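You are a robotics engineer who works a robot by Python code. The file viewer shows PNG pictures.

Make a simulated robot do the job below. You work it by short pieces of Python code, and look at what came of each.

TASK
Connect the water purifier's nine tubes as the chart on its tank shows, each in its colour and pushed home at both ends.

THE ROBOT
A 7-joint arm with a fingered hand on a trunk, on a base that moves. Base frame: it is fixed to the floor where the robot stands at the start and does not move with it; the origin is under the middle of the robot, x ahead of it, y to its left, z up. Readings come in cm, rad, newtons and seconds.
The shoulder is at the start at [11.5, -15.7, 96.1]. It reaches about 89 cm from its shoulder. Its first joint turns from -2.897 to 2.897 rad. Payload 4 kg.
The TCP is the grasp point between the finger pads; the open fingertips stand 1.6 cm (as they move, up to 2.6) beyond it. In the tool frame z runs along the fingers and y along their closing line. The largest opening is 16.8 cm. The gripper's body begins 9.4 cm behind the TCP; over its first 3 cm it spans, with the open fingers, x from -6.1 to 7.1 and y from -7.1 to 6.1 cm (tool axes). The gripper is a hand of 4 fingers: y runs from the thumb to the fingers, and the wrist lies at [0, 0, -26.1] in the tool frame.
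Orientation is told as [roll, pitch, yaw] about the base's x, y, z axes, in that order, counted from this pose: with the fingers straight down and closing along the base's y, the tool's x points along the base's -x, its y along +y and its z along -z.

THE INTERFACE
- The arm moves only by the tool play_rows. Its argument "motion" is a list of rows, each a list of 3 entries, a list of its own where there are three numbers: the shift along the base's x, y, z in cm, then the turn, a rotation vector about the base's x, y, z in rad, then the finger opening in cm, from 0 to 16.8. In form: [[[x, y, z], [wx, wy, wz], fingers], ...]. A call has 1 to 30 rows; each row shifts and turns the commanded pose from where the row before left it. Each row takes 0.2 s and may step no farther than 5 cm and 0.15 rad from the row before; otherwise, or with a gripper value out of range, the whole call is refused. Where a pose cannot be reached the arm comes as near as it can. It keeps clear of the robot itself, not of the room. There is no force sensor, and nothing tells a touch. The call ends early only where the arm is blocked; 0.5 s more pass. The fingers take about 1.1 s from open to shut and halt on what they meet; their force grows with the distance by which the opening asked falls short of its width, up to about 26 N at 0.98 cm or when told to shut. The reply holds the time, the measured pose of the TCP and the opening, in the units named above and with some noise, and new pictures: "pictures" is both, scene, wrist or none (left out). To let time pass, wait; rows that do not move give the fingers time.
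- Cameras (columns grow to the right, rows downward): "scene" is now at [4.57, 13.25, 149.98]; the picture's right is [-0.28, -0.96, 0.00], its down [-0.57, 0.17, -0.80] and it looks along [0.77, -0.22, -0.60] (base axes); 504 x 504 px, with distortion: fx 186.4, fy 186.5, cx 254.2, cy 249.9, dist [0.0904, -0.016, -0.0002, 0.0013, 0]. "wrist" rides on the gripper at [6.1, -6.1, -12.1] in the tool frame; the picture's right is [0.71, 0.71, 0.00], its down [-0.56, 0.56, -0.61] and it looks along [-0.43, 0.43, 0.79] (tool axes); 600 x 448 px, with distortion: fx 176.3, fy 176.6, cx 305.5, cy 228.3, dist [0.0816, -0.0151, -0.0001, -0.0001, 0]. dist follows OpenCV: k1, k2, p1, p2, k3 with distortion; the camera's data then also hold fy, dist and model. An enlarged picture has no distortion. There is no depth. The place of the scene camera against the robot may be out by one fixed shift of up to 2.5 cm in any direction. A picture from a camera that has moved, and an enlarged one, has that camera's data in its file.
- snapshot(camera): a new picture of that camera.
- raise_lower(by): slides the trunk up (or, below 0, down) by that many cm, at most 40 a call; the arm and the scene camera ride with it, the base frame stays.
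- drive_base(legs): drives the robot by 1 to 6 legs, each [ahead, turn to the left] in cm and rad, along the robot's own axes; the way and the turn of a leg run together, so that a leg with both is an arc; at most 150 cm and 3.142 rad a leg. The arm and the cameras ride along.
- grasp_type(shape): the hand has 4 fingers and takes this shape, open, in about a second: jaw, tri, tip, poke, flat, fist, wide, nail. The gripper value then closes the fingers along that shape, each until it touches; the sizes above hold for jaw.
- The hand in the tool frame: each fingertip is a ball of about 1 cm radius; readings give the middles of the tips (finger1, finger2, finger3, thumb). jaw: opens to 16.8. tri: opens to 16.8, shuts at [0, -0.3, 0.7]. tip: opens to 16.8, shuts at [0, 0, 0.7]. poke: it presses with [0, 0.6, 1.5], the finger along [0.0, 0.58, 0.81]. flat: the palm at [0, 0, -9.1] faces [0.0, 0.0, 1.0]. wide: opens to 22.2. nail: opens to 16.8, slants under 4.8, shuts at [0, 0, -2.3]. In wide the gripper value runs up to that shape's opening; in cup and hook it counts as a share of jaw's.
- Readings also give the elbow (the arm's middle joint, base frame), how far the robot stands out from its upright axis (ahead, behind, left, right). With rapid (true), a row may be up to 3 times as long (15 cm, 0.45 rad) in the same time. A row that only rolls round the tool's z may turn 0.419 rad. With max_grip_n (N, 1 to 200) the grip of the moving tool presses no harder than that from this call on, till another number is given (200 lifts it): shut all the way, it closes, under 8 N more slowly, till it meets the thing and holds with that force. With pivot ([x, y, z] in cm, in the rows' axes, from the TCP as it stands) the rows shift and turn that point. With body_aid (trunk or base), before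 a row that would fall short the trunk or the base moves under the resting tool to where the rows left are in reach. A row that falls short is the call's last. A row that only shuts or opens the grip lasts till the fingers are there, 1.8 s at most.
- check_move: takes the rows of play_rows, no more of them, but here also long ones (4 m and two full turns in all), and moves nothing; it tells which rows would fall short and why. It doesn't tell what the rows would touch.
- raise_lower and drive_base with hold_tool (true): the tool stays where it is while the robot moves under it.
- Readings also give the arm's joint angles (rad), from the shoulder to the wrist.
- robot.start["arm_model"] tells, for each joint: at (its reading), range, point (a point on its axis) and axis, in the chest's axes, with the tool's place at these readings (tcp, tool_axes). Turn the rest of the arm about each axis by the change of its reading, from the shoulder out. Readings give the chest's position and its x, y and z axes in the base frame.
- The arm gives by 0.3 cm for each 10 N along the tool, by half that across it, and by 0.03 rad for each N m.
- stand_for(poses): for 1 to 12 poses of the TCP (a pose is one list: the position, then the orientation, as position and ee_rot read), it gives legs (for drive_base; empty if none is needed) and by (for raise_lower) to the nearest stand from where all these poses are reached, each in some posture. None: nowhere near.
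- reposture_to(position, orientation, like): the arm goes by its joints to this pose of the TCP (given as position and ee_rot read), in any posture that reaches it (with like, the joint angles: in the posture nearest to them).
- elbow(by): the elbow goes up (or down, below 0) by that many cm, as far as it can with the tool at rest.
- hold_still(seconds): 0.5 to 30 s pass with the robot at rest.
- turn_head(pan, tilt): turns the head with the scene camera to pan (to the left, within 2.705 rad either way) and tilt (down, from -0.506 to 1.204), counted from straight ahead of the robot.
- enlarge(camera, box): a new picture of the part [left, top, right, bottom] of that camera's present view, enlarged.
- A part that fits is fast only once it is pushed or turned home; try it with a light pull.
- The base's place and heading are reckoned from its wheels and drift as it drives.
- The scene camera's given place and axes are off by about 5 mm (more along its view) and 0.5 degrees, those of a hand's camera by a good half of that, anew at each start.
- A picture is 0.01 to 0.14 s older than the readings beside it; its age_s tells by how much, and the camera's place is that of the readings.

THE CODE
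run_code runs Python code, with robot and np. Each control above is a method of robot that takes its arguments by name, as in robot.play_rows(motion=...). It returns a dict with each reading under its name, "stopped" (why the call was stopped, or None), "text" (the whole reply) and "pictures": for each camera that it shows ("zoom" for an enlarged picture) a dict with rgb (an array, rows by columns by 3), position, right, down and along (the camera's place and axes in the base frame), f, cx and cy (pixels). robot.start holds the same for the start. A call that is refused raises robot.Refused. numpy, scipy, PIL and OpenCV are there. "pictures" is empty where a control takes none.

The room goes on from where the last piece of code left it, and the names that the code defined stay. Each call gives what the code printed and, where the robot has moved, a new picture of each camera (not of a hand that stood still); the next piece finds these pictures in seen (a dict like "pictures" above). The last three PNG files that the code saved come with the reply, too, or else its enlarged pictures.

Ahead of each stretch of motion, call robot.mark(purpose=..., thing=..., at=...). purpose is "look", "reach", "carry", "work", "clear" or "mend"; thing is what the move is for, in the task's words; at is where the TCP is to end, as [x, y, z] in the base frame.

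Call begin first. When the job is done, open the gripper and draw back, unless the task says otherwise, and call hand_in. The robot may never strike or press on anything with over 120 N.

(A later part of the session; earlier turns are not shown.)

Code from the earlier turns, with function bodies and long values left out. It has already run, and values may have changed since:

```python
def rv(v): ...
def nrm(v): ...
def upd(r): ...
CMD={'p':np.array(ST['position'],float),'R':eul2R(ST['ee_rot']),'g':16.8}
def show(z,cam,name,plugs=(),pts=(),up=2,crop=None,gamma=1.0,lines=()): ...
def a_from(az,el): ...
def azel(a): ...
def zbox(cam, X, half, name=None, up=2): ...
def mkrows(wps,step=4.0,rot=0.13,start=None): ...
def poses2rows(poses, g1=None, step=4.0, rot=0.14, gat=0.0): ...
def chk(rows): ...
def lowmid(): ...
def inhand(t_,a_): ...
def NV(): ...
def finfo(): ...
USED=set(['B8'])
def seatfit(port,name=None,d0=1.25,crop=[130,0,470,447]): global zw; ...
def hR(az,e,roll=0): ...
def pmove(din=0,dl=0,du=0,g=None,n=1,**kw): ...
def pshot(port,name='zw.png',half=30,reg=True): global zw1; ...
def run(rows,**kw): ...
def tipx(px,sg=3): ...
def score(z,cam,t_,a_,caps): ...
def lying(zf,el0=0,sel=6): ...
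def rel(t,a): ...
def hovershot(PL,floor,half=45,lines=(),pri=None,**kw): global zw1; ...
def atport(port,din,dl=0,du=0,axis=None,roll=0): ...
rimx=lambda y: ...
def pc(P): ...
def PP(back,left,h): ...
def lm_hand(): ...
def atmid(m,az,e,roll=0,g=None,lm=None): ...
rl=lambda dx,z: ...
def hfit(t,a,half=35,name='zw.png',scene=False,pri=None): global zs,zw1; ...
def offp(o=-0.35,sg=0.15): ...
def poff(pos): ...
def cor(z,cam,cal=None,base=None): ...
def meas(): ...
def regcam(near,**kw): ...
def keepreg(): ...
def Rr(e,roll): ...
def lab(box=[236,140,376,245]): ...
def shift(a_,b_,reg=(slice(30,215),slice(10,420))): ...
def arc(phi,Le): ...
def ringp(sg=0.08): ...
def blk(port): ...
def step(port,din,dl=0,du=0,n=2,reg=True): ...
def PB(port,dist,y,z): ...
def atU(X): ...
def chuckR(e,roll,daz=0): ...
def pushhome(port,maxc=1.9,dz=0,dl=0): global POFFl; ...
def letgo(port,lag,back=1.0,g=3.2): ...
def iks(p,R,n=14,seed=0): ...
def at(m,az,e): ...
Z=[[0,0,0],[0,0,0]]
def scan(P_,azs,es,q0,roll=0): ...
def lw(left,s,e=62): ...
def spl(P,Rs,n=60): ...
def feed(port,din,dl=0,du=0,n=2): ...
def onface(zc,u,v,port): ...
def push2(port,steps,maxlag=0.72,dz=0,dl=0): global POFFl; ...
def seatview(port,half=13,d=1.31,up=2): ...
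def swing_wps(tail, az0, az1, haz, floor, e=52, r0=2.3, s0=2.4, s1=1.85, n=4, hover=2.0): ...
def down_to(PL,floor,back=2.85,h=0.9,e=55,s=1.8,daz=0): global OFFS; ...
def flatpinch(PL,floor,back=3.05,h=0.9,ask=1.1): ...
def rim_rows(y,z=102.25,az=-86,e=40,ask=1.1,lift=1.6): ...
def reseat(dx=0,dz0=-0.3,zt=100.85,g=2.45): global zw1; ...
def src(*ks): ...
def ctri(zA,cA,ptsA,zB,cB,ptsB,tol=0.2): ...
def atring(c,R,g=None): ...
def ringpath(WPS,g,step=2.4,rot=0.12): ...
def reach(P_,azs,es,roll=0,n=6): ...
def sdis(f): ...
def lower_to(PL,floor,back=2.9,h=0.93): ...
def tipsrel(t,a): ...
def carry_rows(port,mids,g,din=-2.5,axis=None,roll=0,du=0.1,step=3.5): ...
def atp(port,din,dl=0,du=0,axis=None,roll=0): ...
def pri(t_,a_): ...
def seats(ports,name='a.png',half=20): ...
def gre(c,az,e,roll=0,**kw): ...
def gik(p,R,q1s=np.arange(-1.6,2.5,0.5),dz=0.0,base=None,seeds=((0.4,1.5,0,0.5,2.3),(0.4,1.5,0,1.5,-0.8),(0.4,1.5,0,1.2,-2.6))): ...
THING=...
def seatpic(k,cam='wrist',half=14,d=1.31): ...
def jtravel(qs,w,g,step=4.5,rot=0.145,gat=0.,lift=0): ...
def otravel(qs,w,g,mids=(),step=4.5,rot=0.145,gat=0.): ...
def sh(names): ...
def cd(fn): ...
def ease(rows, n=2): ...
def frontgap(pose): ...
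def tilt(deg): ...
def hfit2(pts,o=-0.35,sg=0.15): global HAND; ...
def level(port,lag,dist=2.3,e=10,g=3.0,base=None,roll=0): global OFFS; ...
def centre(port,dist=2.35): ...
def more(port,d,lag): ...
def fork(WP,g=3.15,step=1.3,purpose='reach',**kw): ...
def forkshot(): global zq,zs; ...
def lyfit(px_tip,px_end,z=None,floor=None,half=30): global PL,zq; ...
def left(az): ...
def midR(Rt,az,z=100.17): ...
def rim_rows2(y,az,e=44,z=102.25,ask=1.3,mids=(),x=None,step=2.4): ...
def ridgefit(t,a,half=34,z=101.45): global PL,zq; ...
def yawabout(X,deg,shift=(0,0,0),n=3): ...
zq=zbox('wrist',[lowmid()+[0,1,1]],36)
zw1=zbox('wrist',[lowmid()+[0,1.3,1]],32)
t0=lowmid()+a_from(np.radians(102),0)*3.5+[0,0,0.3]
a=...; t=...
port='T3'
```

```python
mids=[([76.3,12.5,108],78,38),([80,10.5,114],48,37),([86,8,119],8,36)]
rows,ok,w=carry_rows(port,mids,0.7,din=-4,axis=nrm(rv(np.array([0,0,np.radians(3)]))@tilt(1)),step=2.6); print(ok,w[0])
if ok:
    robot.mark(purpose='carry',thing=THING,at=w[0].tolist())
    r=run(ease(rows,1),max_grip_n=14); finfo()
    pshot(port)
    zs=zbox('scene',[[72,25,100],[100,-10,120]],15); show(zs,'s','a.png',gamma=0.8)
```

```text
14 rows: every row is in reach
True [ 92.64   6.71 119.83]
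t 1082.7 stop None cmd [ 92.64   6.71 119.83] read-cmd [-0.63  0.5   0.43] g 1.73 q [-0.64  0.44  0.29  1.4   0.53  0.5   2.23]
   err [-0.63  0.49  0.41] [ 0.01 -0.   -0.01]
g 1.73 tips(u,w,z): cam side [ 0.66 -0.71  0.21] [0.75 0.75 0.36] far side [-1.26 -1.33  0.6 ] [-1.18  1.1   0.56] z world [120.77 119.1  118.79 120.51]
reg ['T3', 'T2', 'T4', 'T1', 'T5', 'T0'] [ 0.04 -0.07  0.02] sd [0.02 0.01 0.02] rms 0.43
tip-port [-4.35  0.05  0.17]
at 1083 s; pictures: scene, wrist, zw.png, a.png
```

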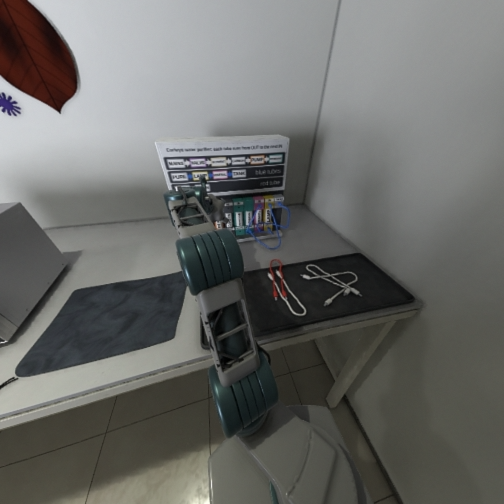

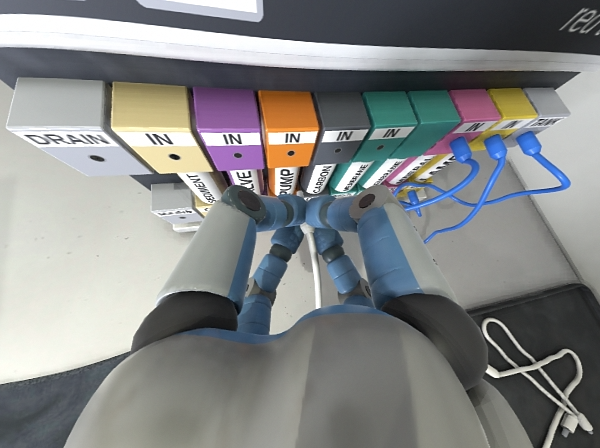

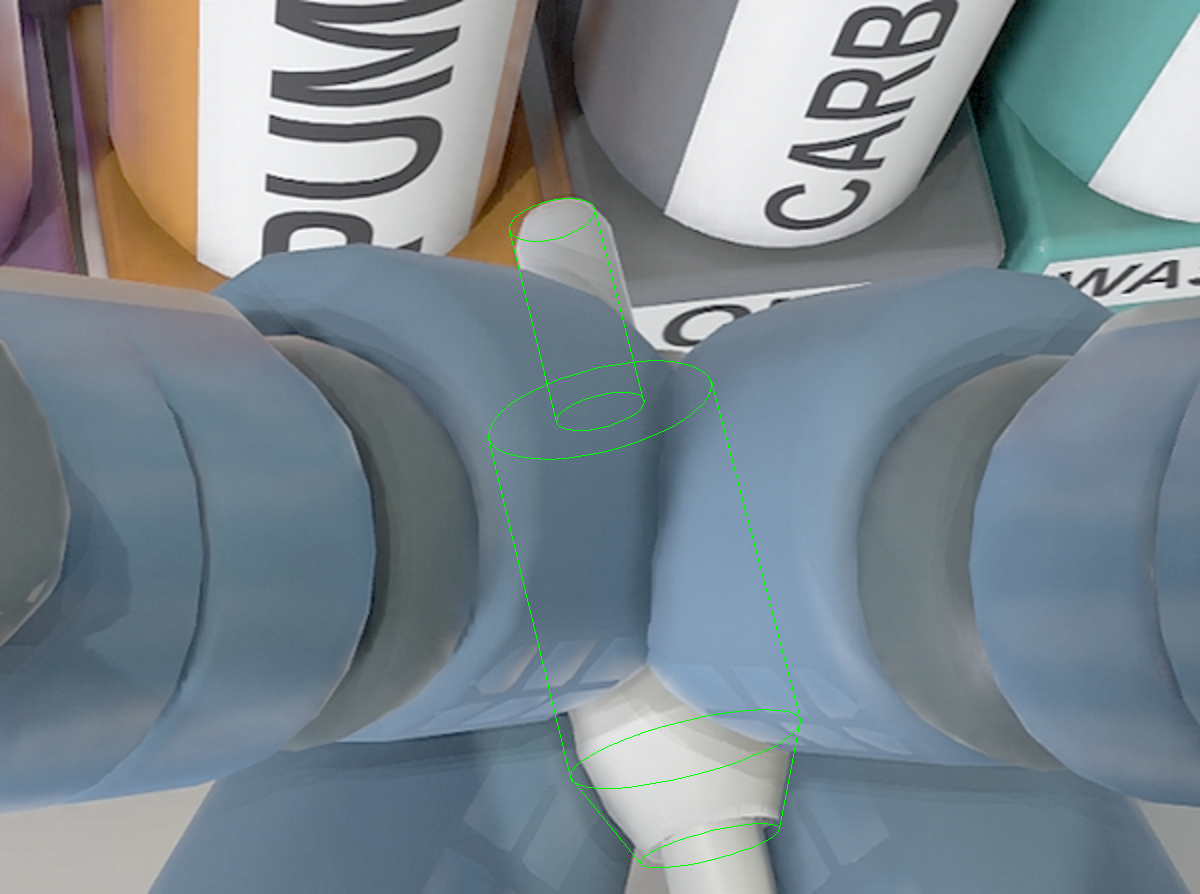

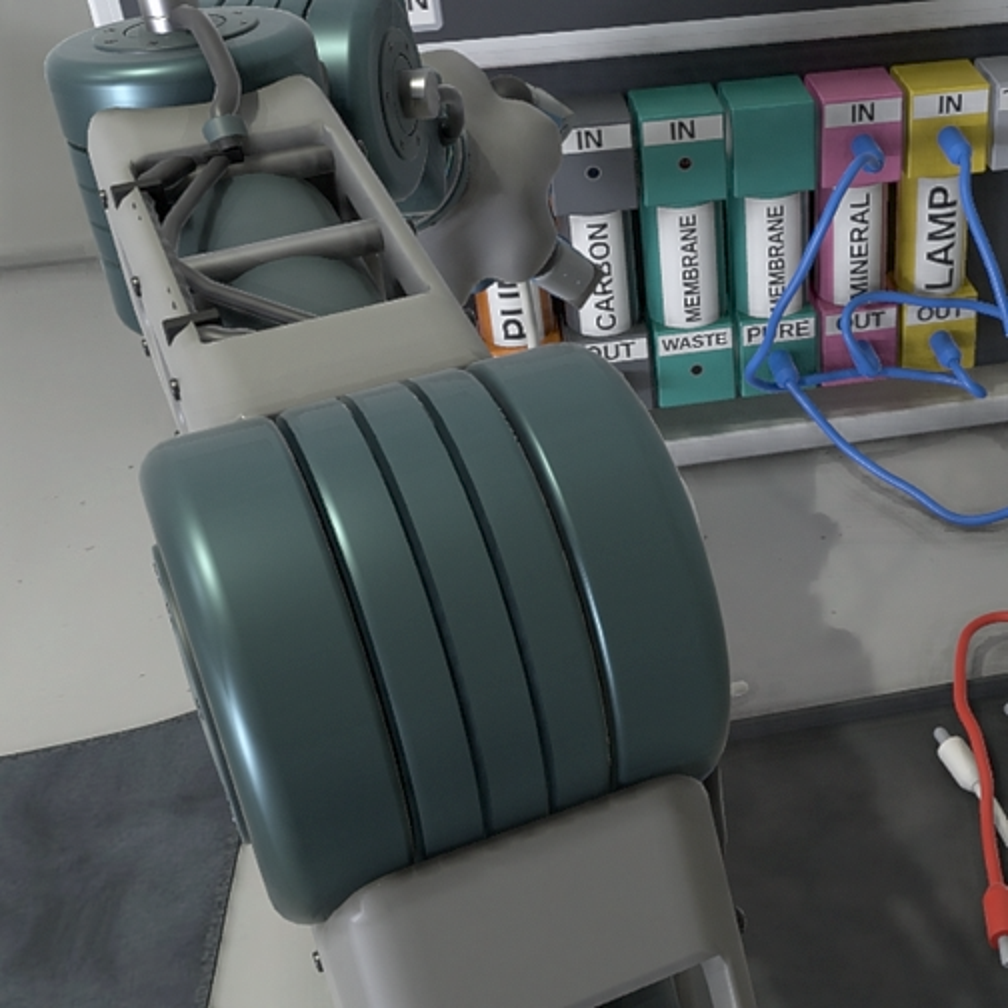

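```python
t,a=hfit2([('tip',(555,200)),('pin',(517,250)),('pin',(611,230)),('pin',(631,305)),('end',(710,821)),('end',(643,860)),('end',(778,822)),('cone',(787,780))],-0.33,0.12)
AX=nrm(rv(np.array([0,0,np.radians(3)]))@tilt(1))
OFFS=meas()[0]-CMD['p']; dR=meas()[1]@CMD['R'].T
w=atp(port,-0.55,axis=AX); print(w[0]-CMD['p'])
robot.mark(purpose='carry',thing=THING,at=w[0].tolist())
run(ease(mkrows([(w[0],w[1],0.7,1.5)]),1),max_grip_n=14); pshot(port)
```

```text
fit [ 95.4    6.83 119.36] [-0.2  0.2] res [-0.3  0.   0.3 -0.7 -1.2  2.2  0.7  0.9 -0.5  0.2] sd [0.03 0.02 0.06] [0.29 0.82]
back 3.65 left 0.01 up -0.39 tip uwz [1.26 0.63 3.19] theta 37.5 lat 13.0
[ 3.76 -0.21 -0.25]
t 1084.2 stop None cmd [ 96.4    6.5  119.58] read-cmd [-0.38  0.33  0.48] g 1.73 q [-0.58  0.39  0.41  1.24  0.51  0.52  2.2 ]
   err [-0.49  0.6   0.43] [ 0.01 -0.   -0.01]
reg ['T3', 'T1', 'T0'] [ 0.07 -0.13 -0.02] sd [0.02 0.01 0.03] rms 0.54
tip-port [-0.38  0.04 -0.01]
at 1084 s; pictures: scene, wrist, zw.png
```

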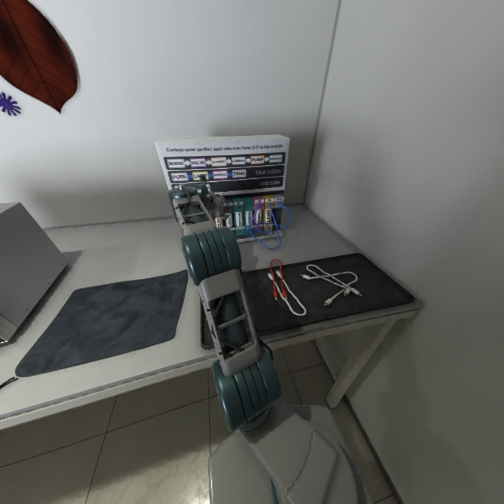

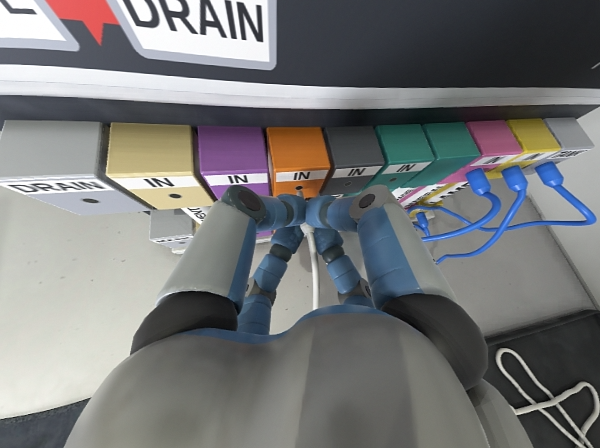

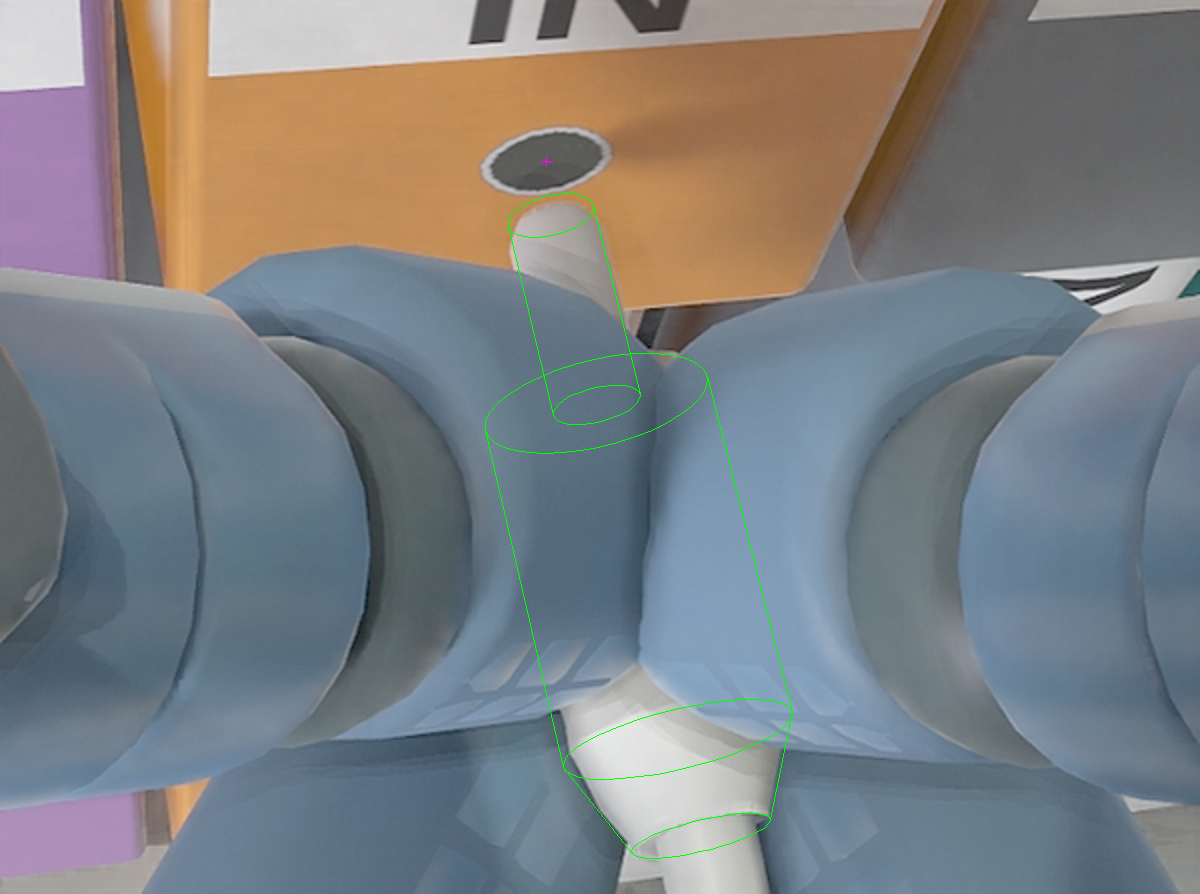

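```python
robot.mark(purpose='work',thing=THING,at=(CMD['p']+NV()*1.3).tolist())
p0=meas()[0]; c0=CMD['p'].copy()
feed(port,0.45,dl=-0.02,du=-0.04); feed(port,0.4); pshot(port,reg=False)
```

```text
tip [ 0.14  0.01 -0.11] lag [-0.36  0.45  0.36] g 1.73
   cmd 0.45 adv 0.52
tip [ 0.41 -0.03 -0.04] lag [-0.49  0.41  0.43] g 1.7
   cmd 0.85 adv 0.79
tip-port [ 0.41 -0.03 -0.04]
at 1086 s; pictures: scene, wrist, zw.png
```

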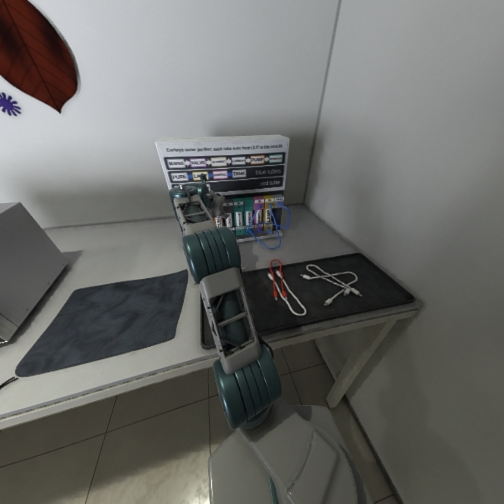

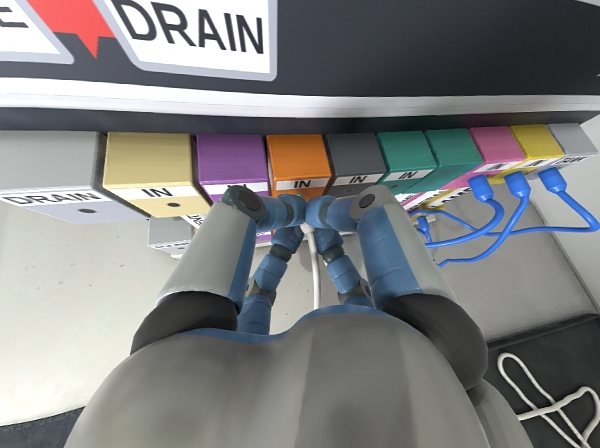

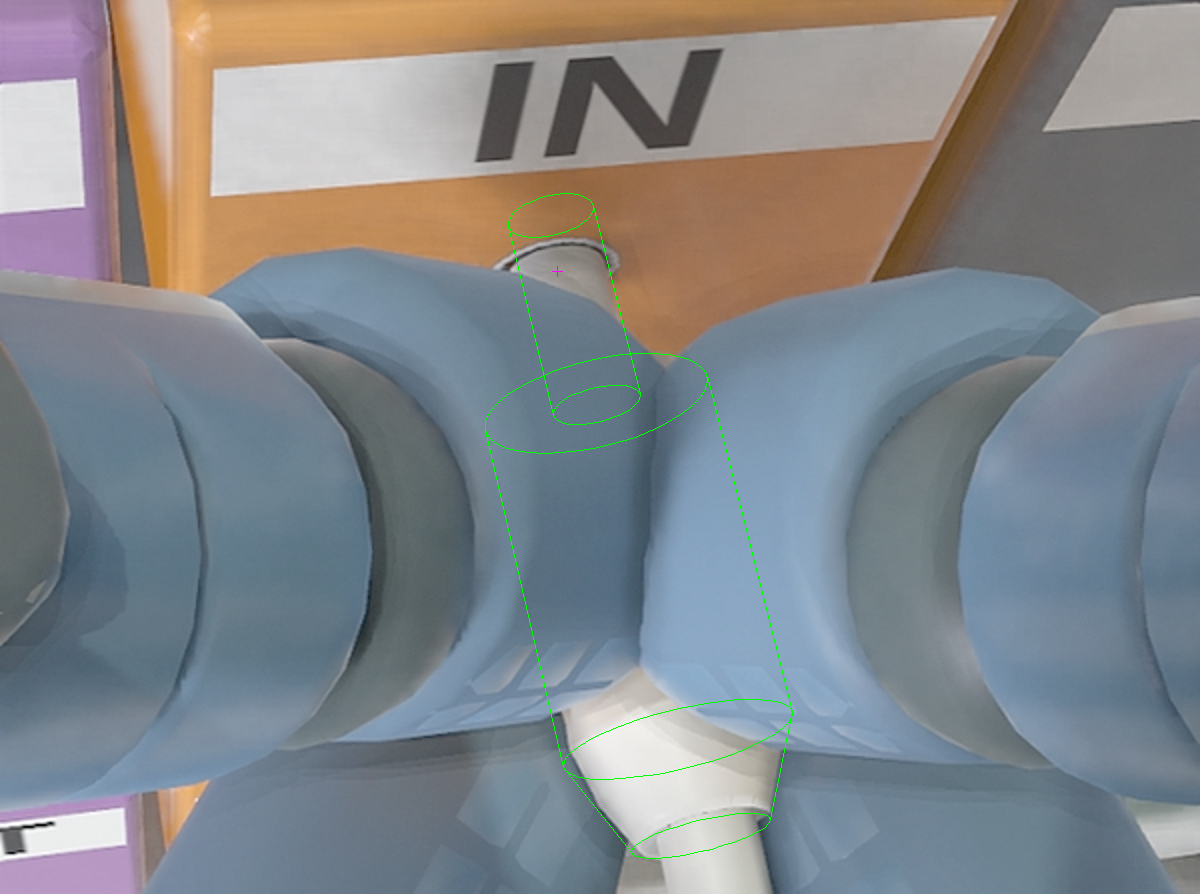

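```python
feed(port,0.45,du=-0.05); feed(port,0.35,du=-0.05); pshot(port,reg=False); finfo()
```

```text
tip [ 0.67  0.03 -0.11] lag [-0.67  0.48  0.41] g 1.7
   cmd 1.30 adv 1.05
tip [ 0.82 -0.05 -0.06] lag [-0.87  0.41  0.52] g 1.74
   cmd 1.65 adv 1.21
tip-port [ 0.82 -0.05 -0.06]
g 1.74 tips(u,w,z): cam side [ 0.66 -0.71  0.21] [0.76 0.73 0.31] far side [-1.26 -1.33  0.6 ] [-1.18  1.1   0.56] z world [120.5  118.82 118.5  120.28]
at 1087 s; pictures: scene, wrist, zw.png
```

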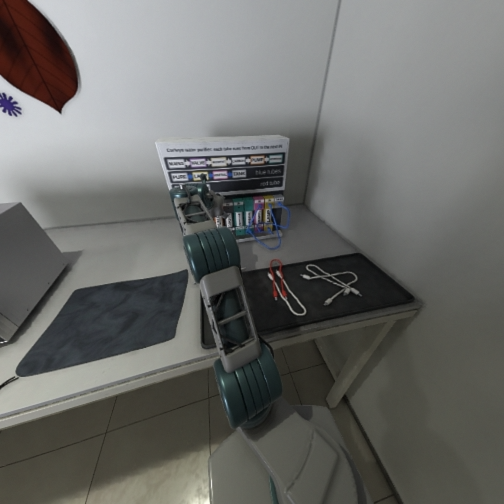

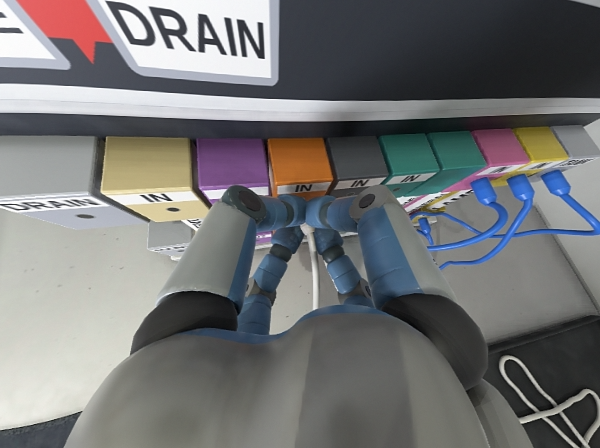

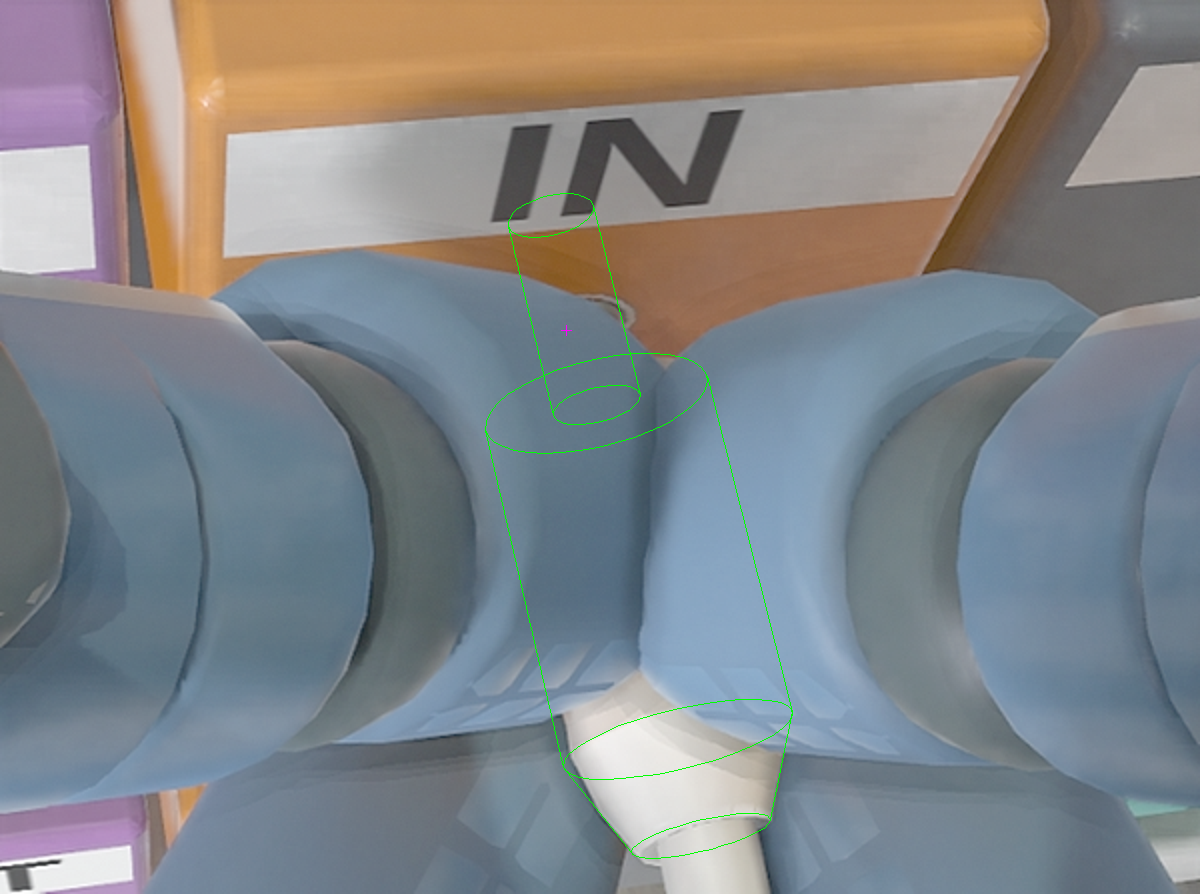

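```python
e_=feed(port,0.25,du=-0.04,dl=0.03); pshot(port,reg=False); lag=(CMD['p']-c0)@NV()-(meas()[0]-p0)@NV(); print(lag)
```

```text
tip [ 0.97  0.01 -0.04] lag [-0.97  0.45  0.58] g 1.74
   cmd 1.90 adv 1.35
tip-port [ 0.97  0.01 -0.04]
0.5457016329876581
at 1088 s; pictures: scene, wrist, zw.png
```

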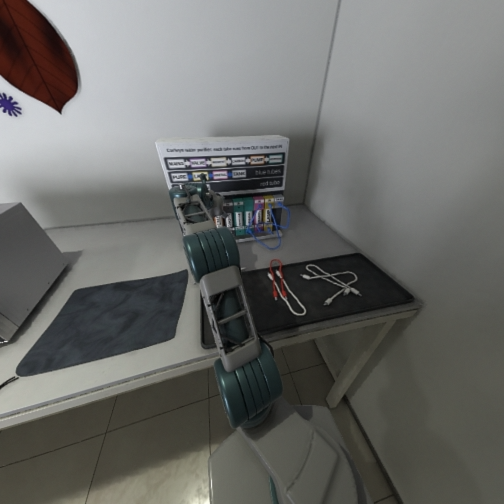

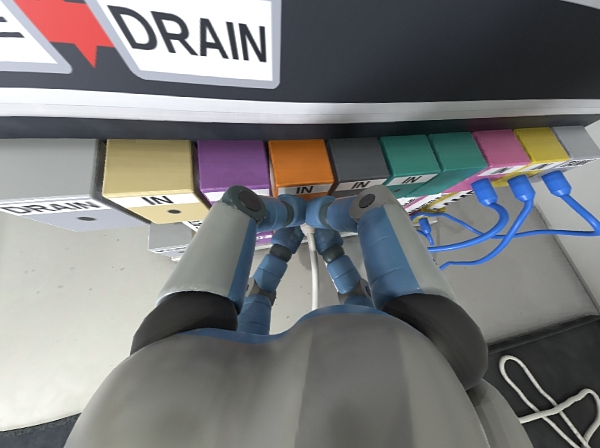

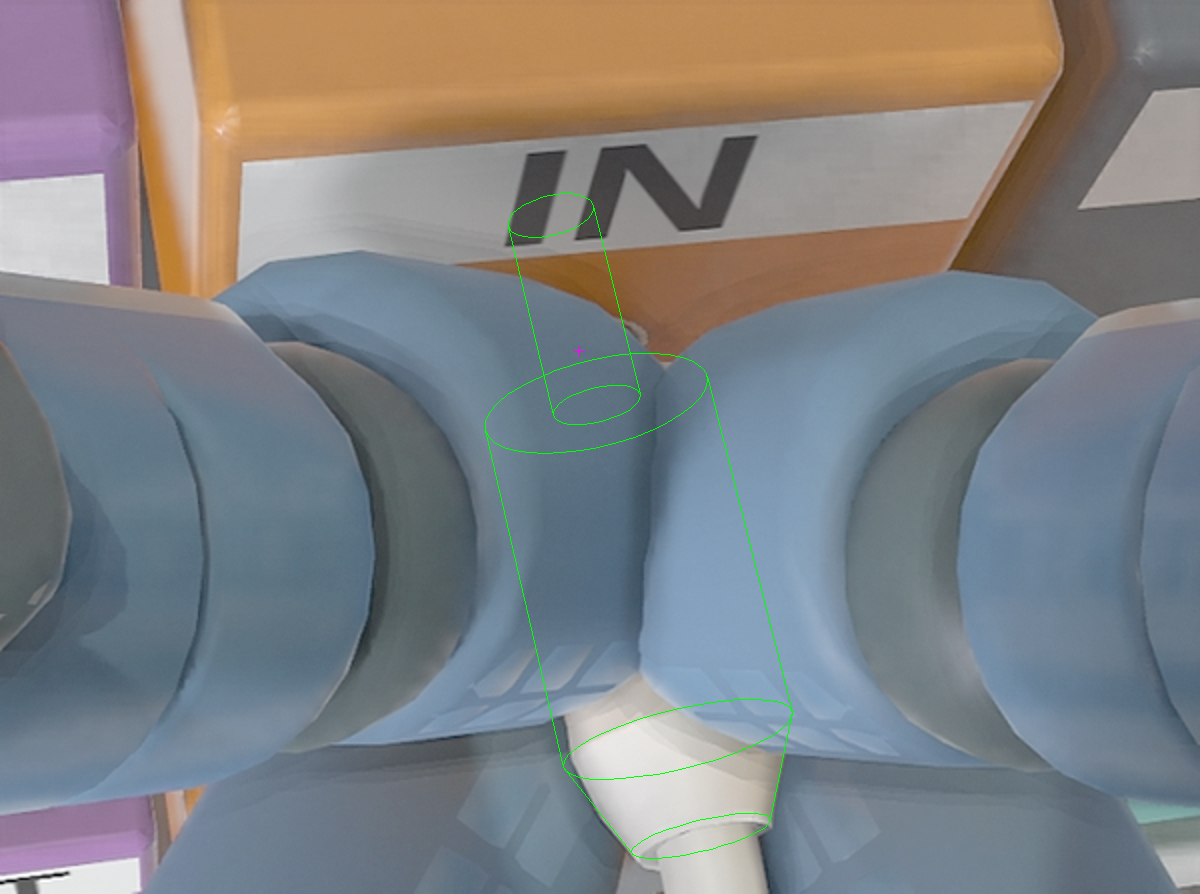

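```python
feed(port,0.3,du=-0.04); feed(port,0.22,du=-0.03); pshot(port,reg=False); lag=(CMD['p']-c0)@NV()-(meas()[0]-p0)@NV(); print(lag)
```

```text
tip [ 1.09  0.01 -0.08] lag [-1.15  0.46  0.58] g 1.74
   cmd 2.20 adv 1.48
tip [ 1.48  0.06 -0.15] lag [-0.97  0.51  0.54] g 1.74
   cmd 2.42 adv 1.87
tip-port [ 1.48  0.06 -0.15]
0.5510407748496375
at 1089 s; pictures: scene, wrist, zw.png
```

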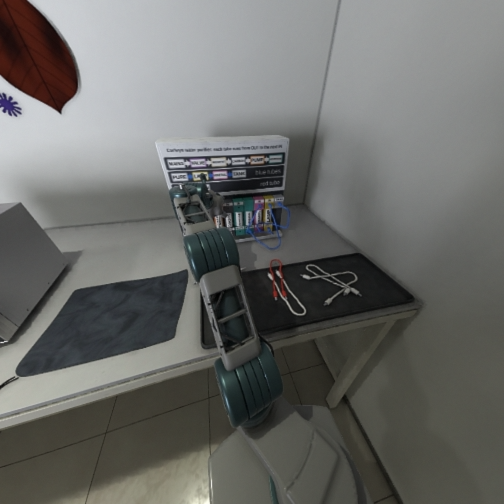

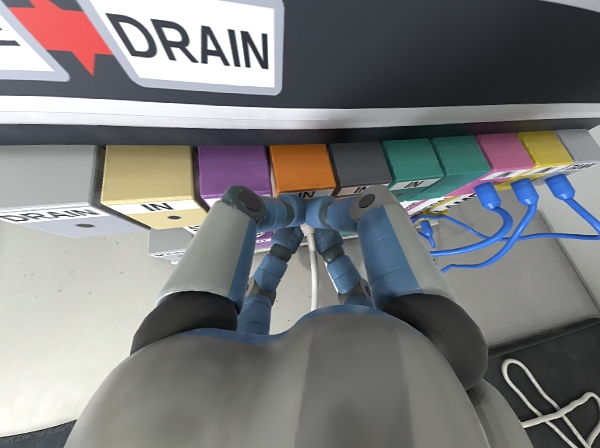

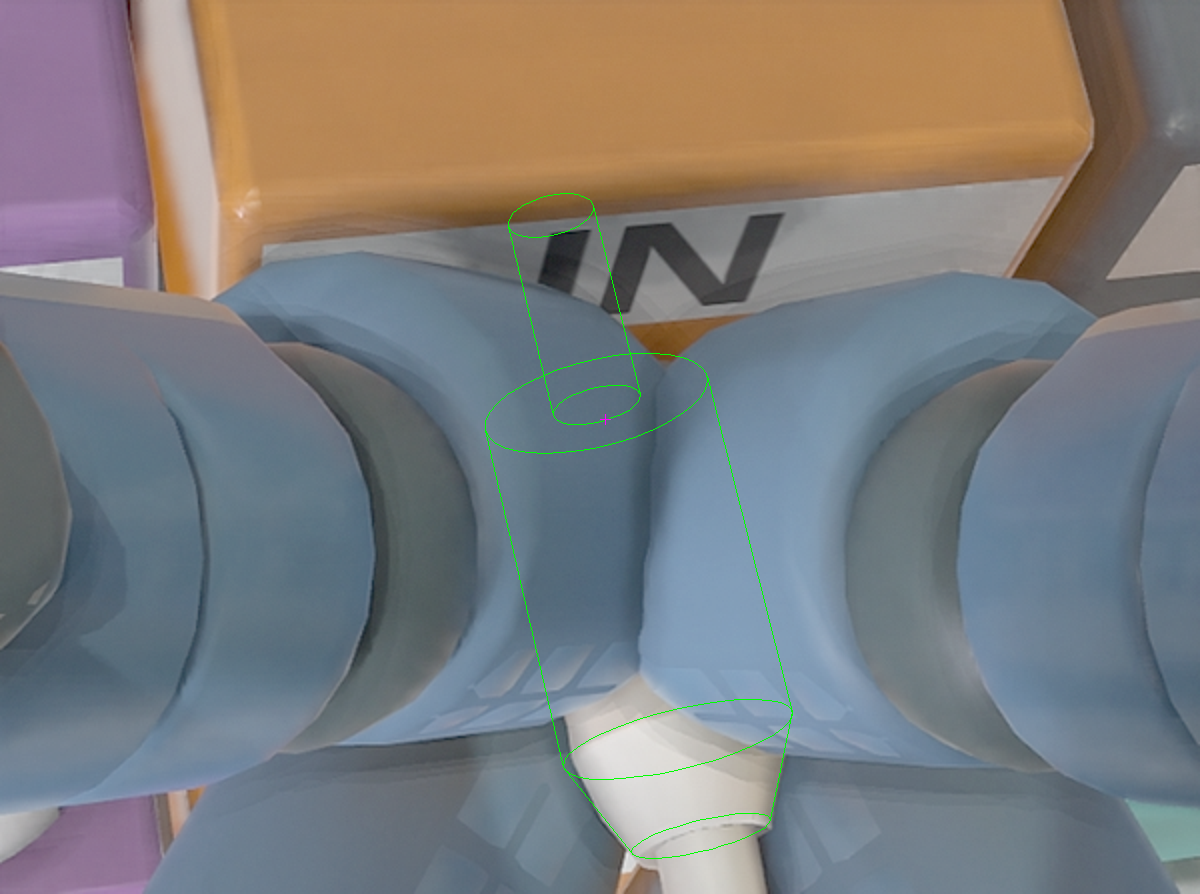

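```python
lag=more(port,0.18,lag)
robot.mark(purpose='clear',thing=THING,at=(CMD['p']-NV()*2.2).tolist())
pmove(-lag+0.08,0,0.12,n=1,quiet=True); run([Z+[3.4]],quiet=True); pmove(-1.3,0,0.6,n=2,quiet=True)
regcam(port); d=seatfit(port,'zw.png',d0=1.3,crop=None); seats([port])
```

```text
adv 0.03 lag 0.70
reg ['B2', 'T0', 'B5'] [ 0.01 -0.11  0.04] sd [0.03 0.02 0.04] rms 0.57
T3 depth 1.33 gap -0.02
at 1092 s; pictures: scene, wrist, zw.png, a.png
```

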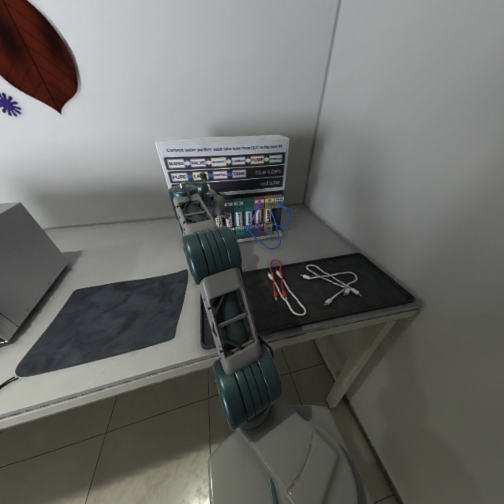

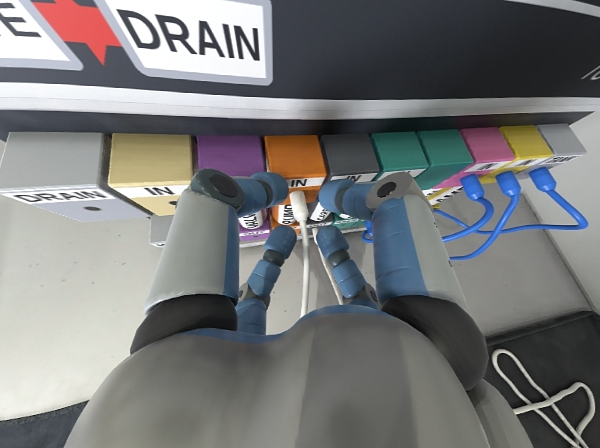

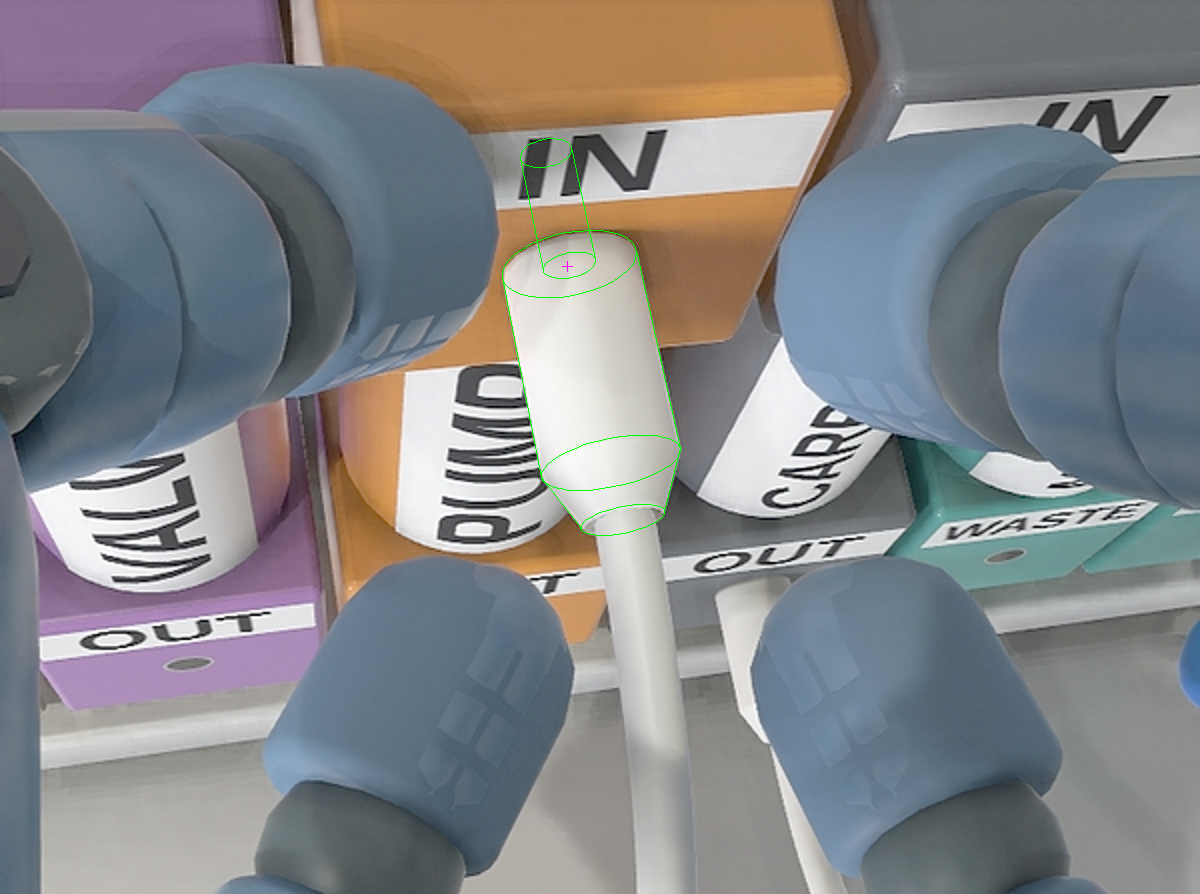

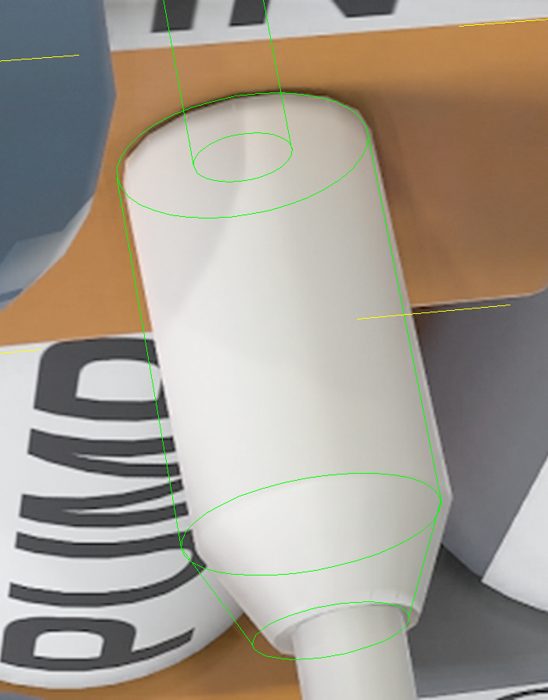

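```python
USED.add('T3')
w=(np.array([76,-4,119.]),hR(0,50),3.15)
poses=spl([CMD['p'],CMD['p']+[-2.5,0,2.5],[85,3,124],w[0]],[CMD['R'],CMD['R'],hR(-10,43),w[1]])
rows=poses2rows(poses,3.15,step=3.5,rot=0.13); rr=chk(rows)
if 'every row' in rr['text']:
    robot.mark(purpose='clear',thing=THING,at=w[0].tolist()); run(rows,max_grip_n=8)
    regcam('B2'); zq=robot.enlarge(camera='wrist',box=[130,50,470,304])['pictures']['zoom']; show(zq,'w','zw.png',gamma=0.7)
    zs=robot.enlarge(camera='scene',box=[170,170,380,380])['pictures']['zoom']; show(zs,'s','a.png',gamma=0.7)
```

```text
8 rows: every row is in reach
t 1094.5 stop None cmd [ 76.  -4. 119.] read-cmd [-0.63  0.48  0.59] g 3.21 q [-0.16  0.57 -0.33  1.92 -0.39  0.85  2.35]
   err [-0.46  0.51  0.64] [ 0.01 -0.   -0.01]
reg ['B2', 'B3', 'B1', 'B0', 'B5'] [-0.02 -0.09 -0.11] sd [0.04 0.02 0.04] rms 0.71
at 1095 s; pictures: scene, wrist, zw.png, a.png
```

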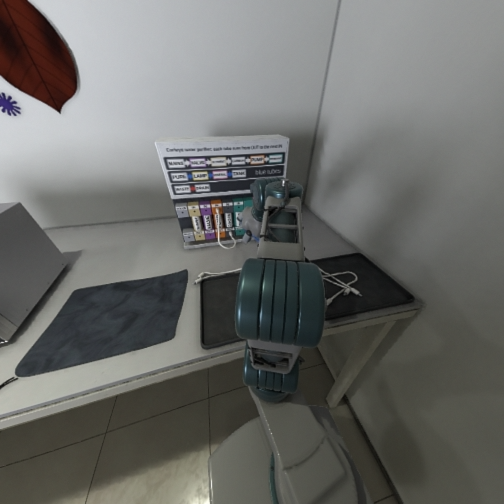

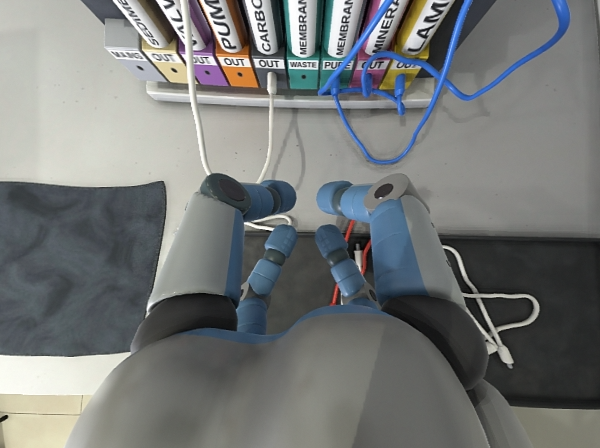

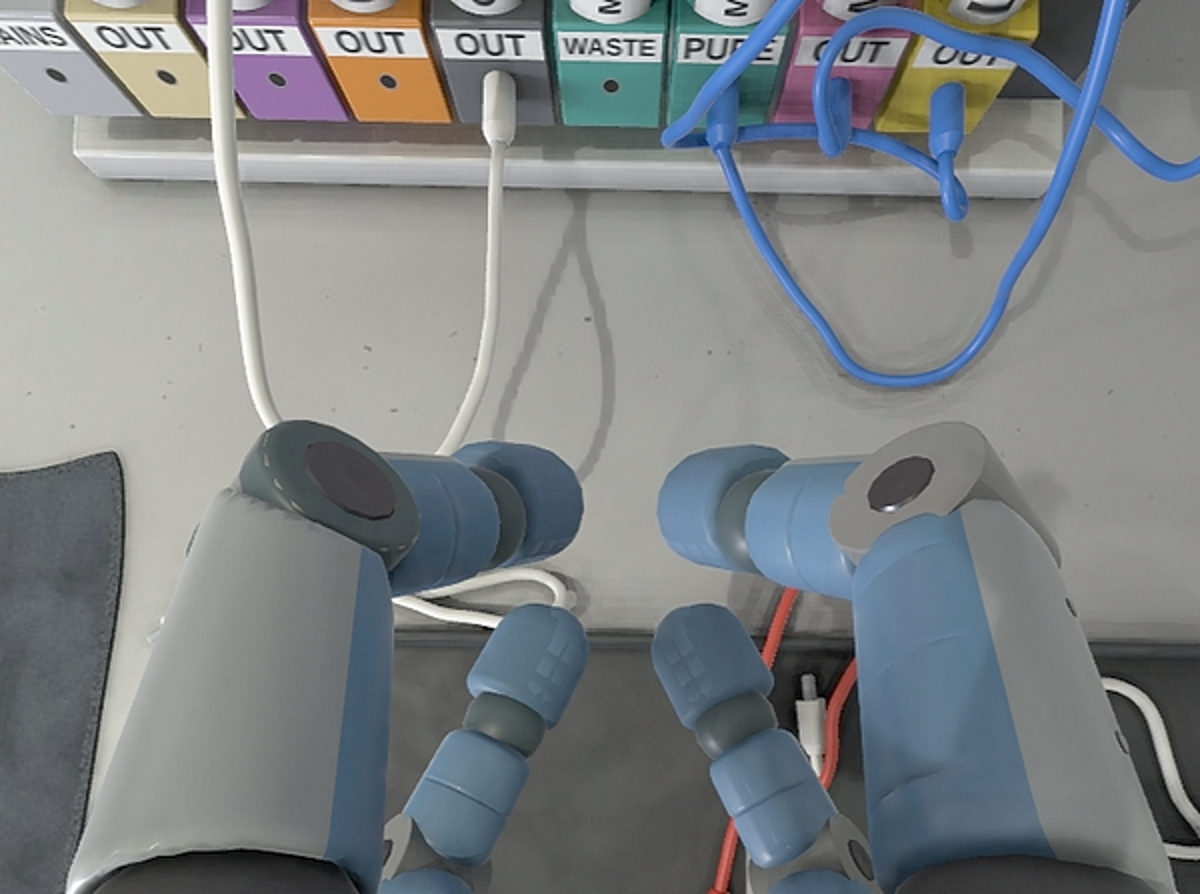

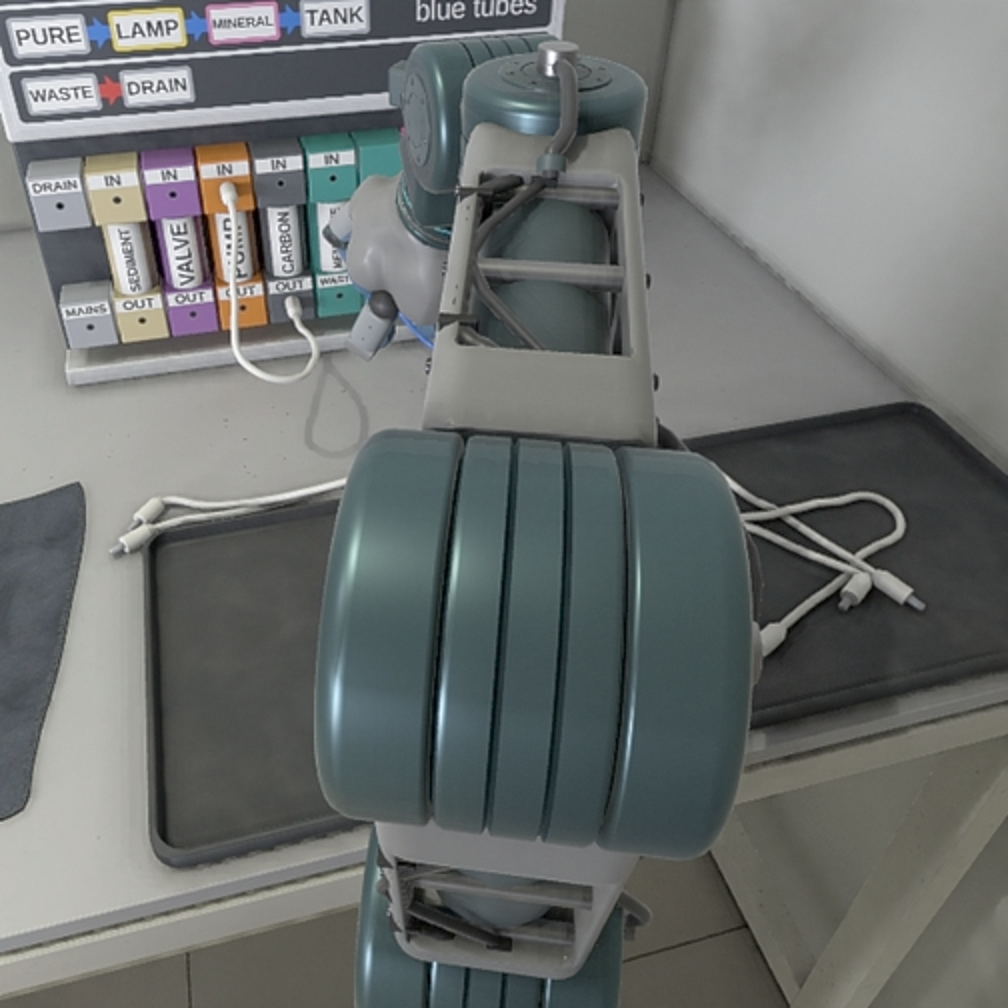

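```python
zs1=zbox('scene',[[73,25,100],[78,0,100]],8); show(zs1,'s','a.png',gamma=0.7)
zs2=zbox('scene',[[48,-20,100],[68,-42,100]],8); show(zs2,'s','b.png',gamma=0.6)
zw2=robot.enlarge(camera='wrist',box=[400,225,600,375])['pictures']['zoom']; show(zw2,'w','zw.png',gamma=0.7)
```

```text
at 1095 s; pictures: a.png, b.png, zw.png
```

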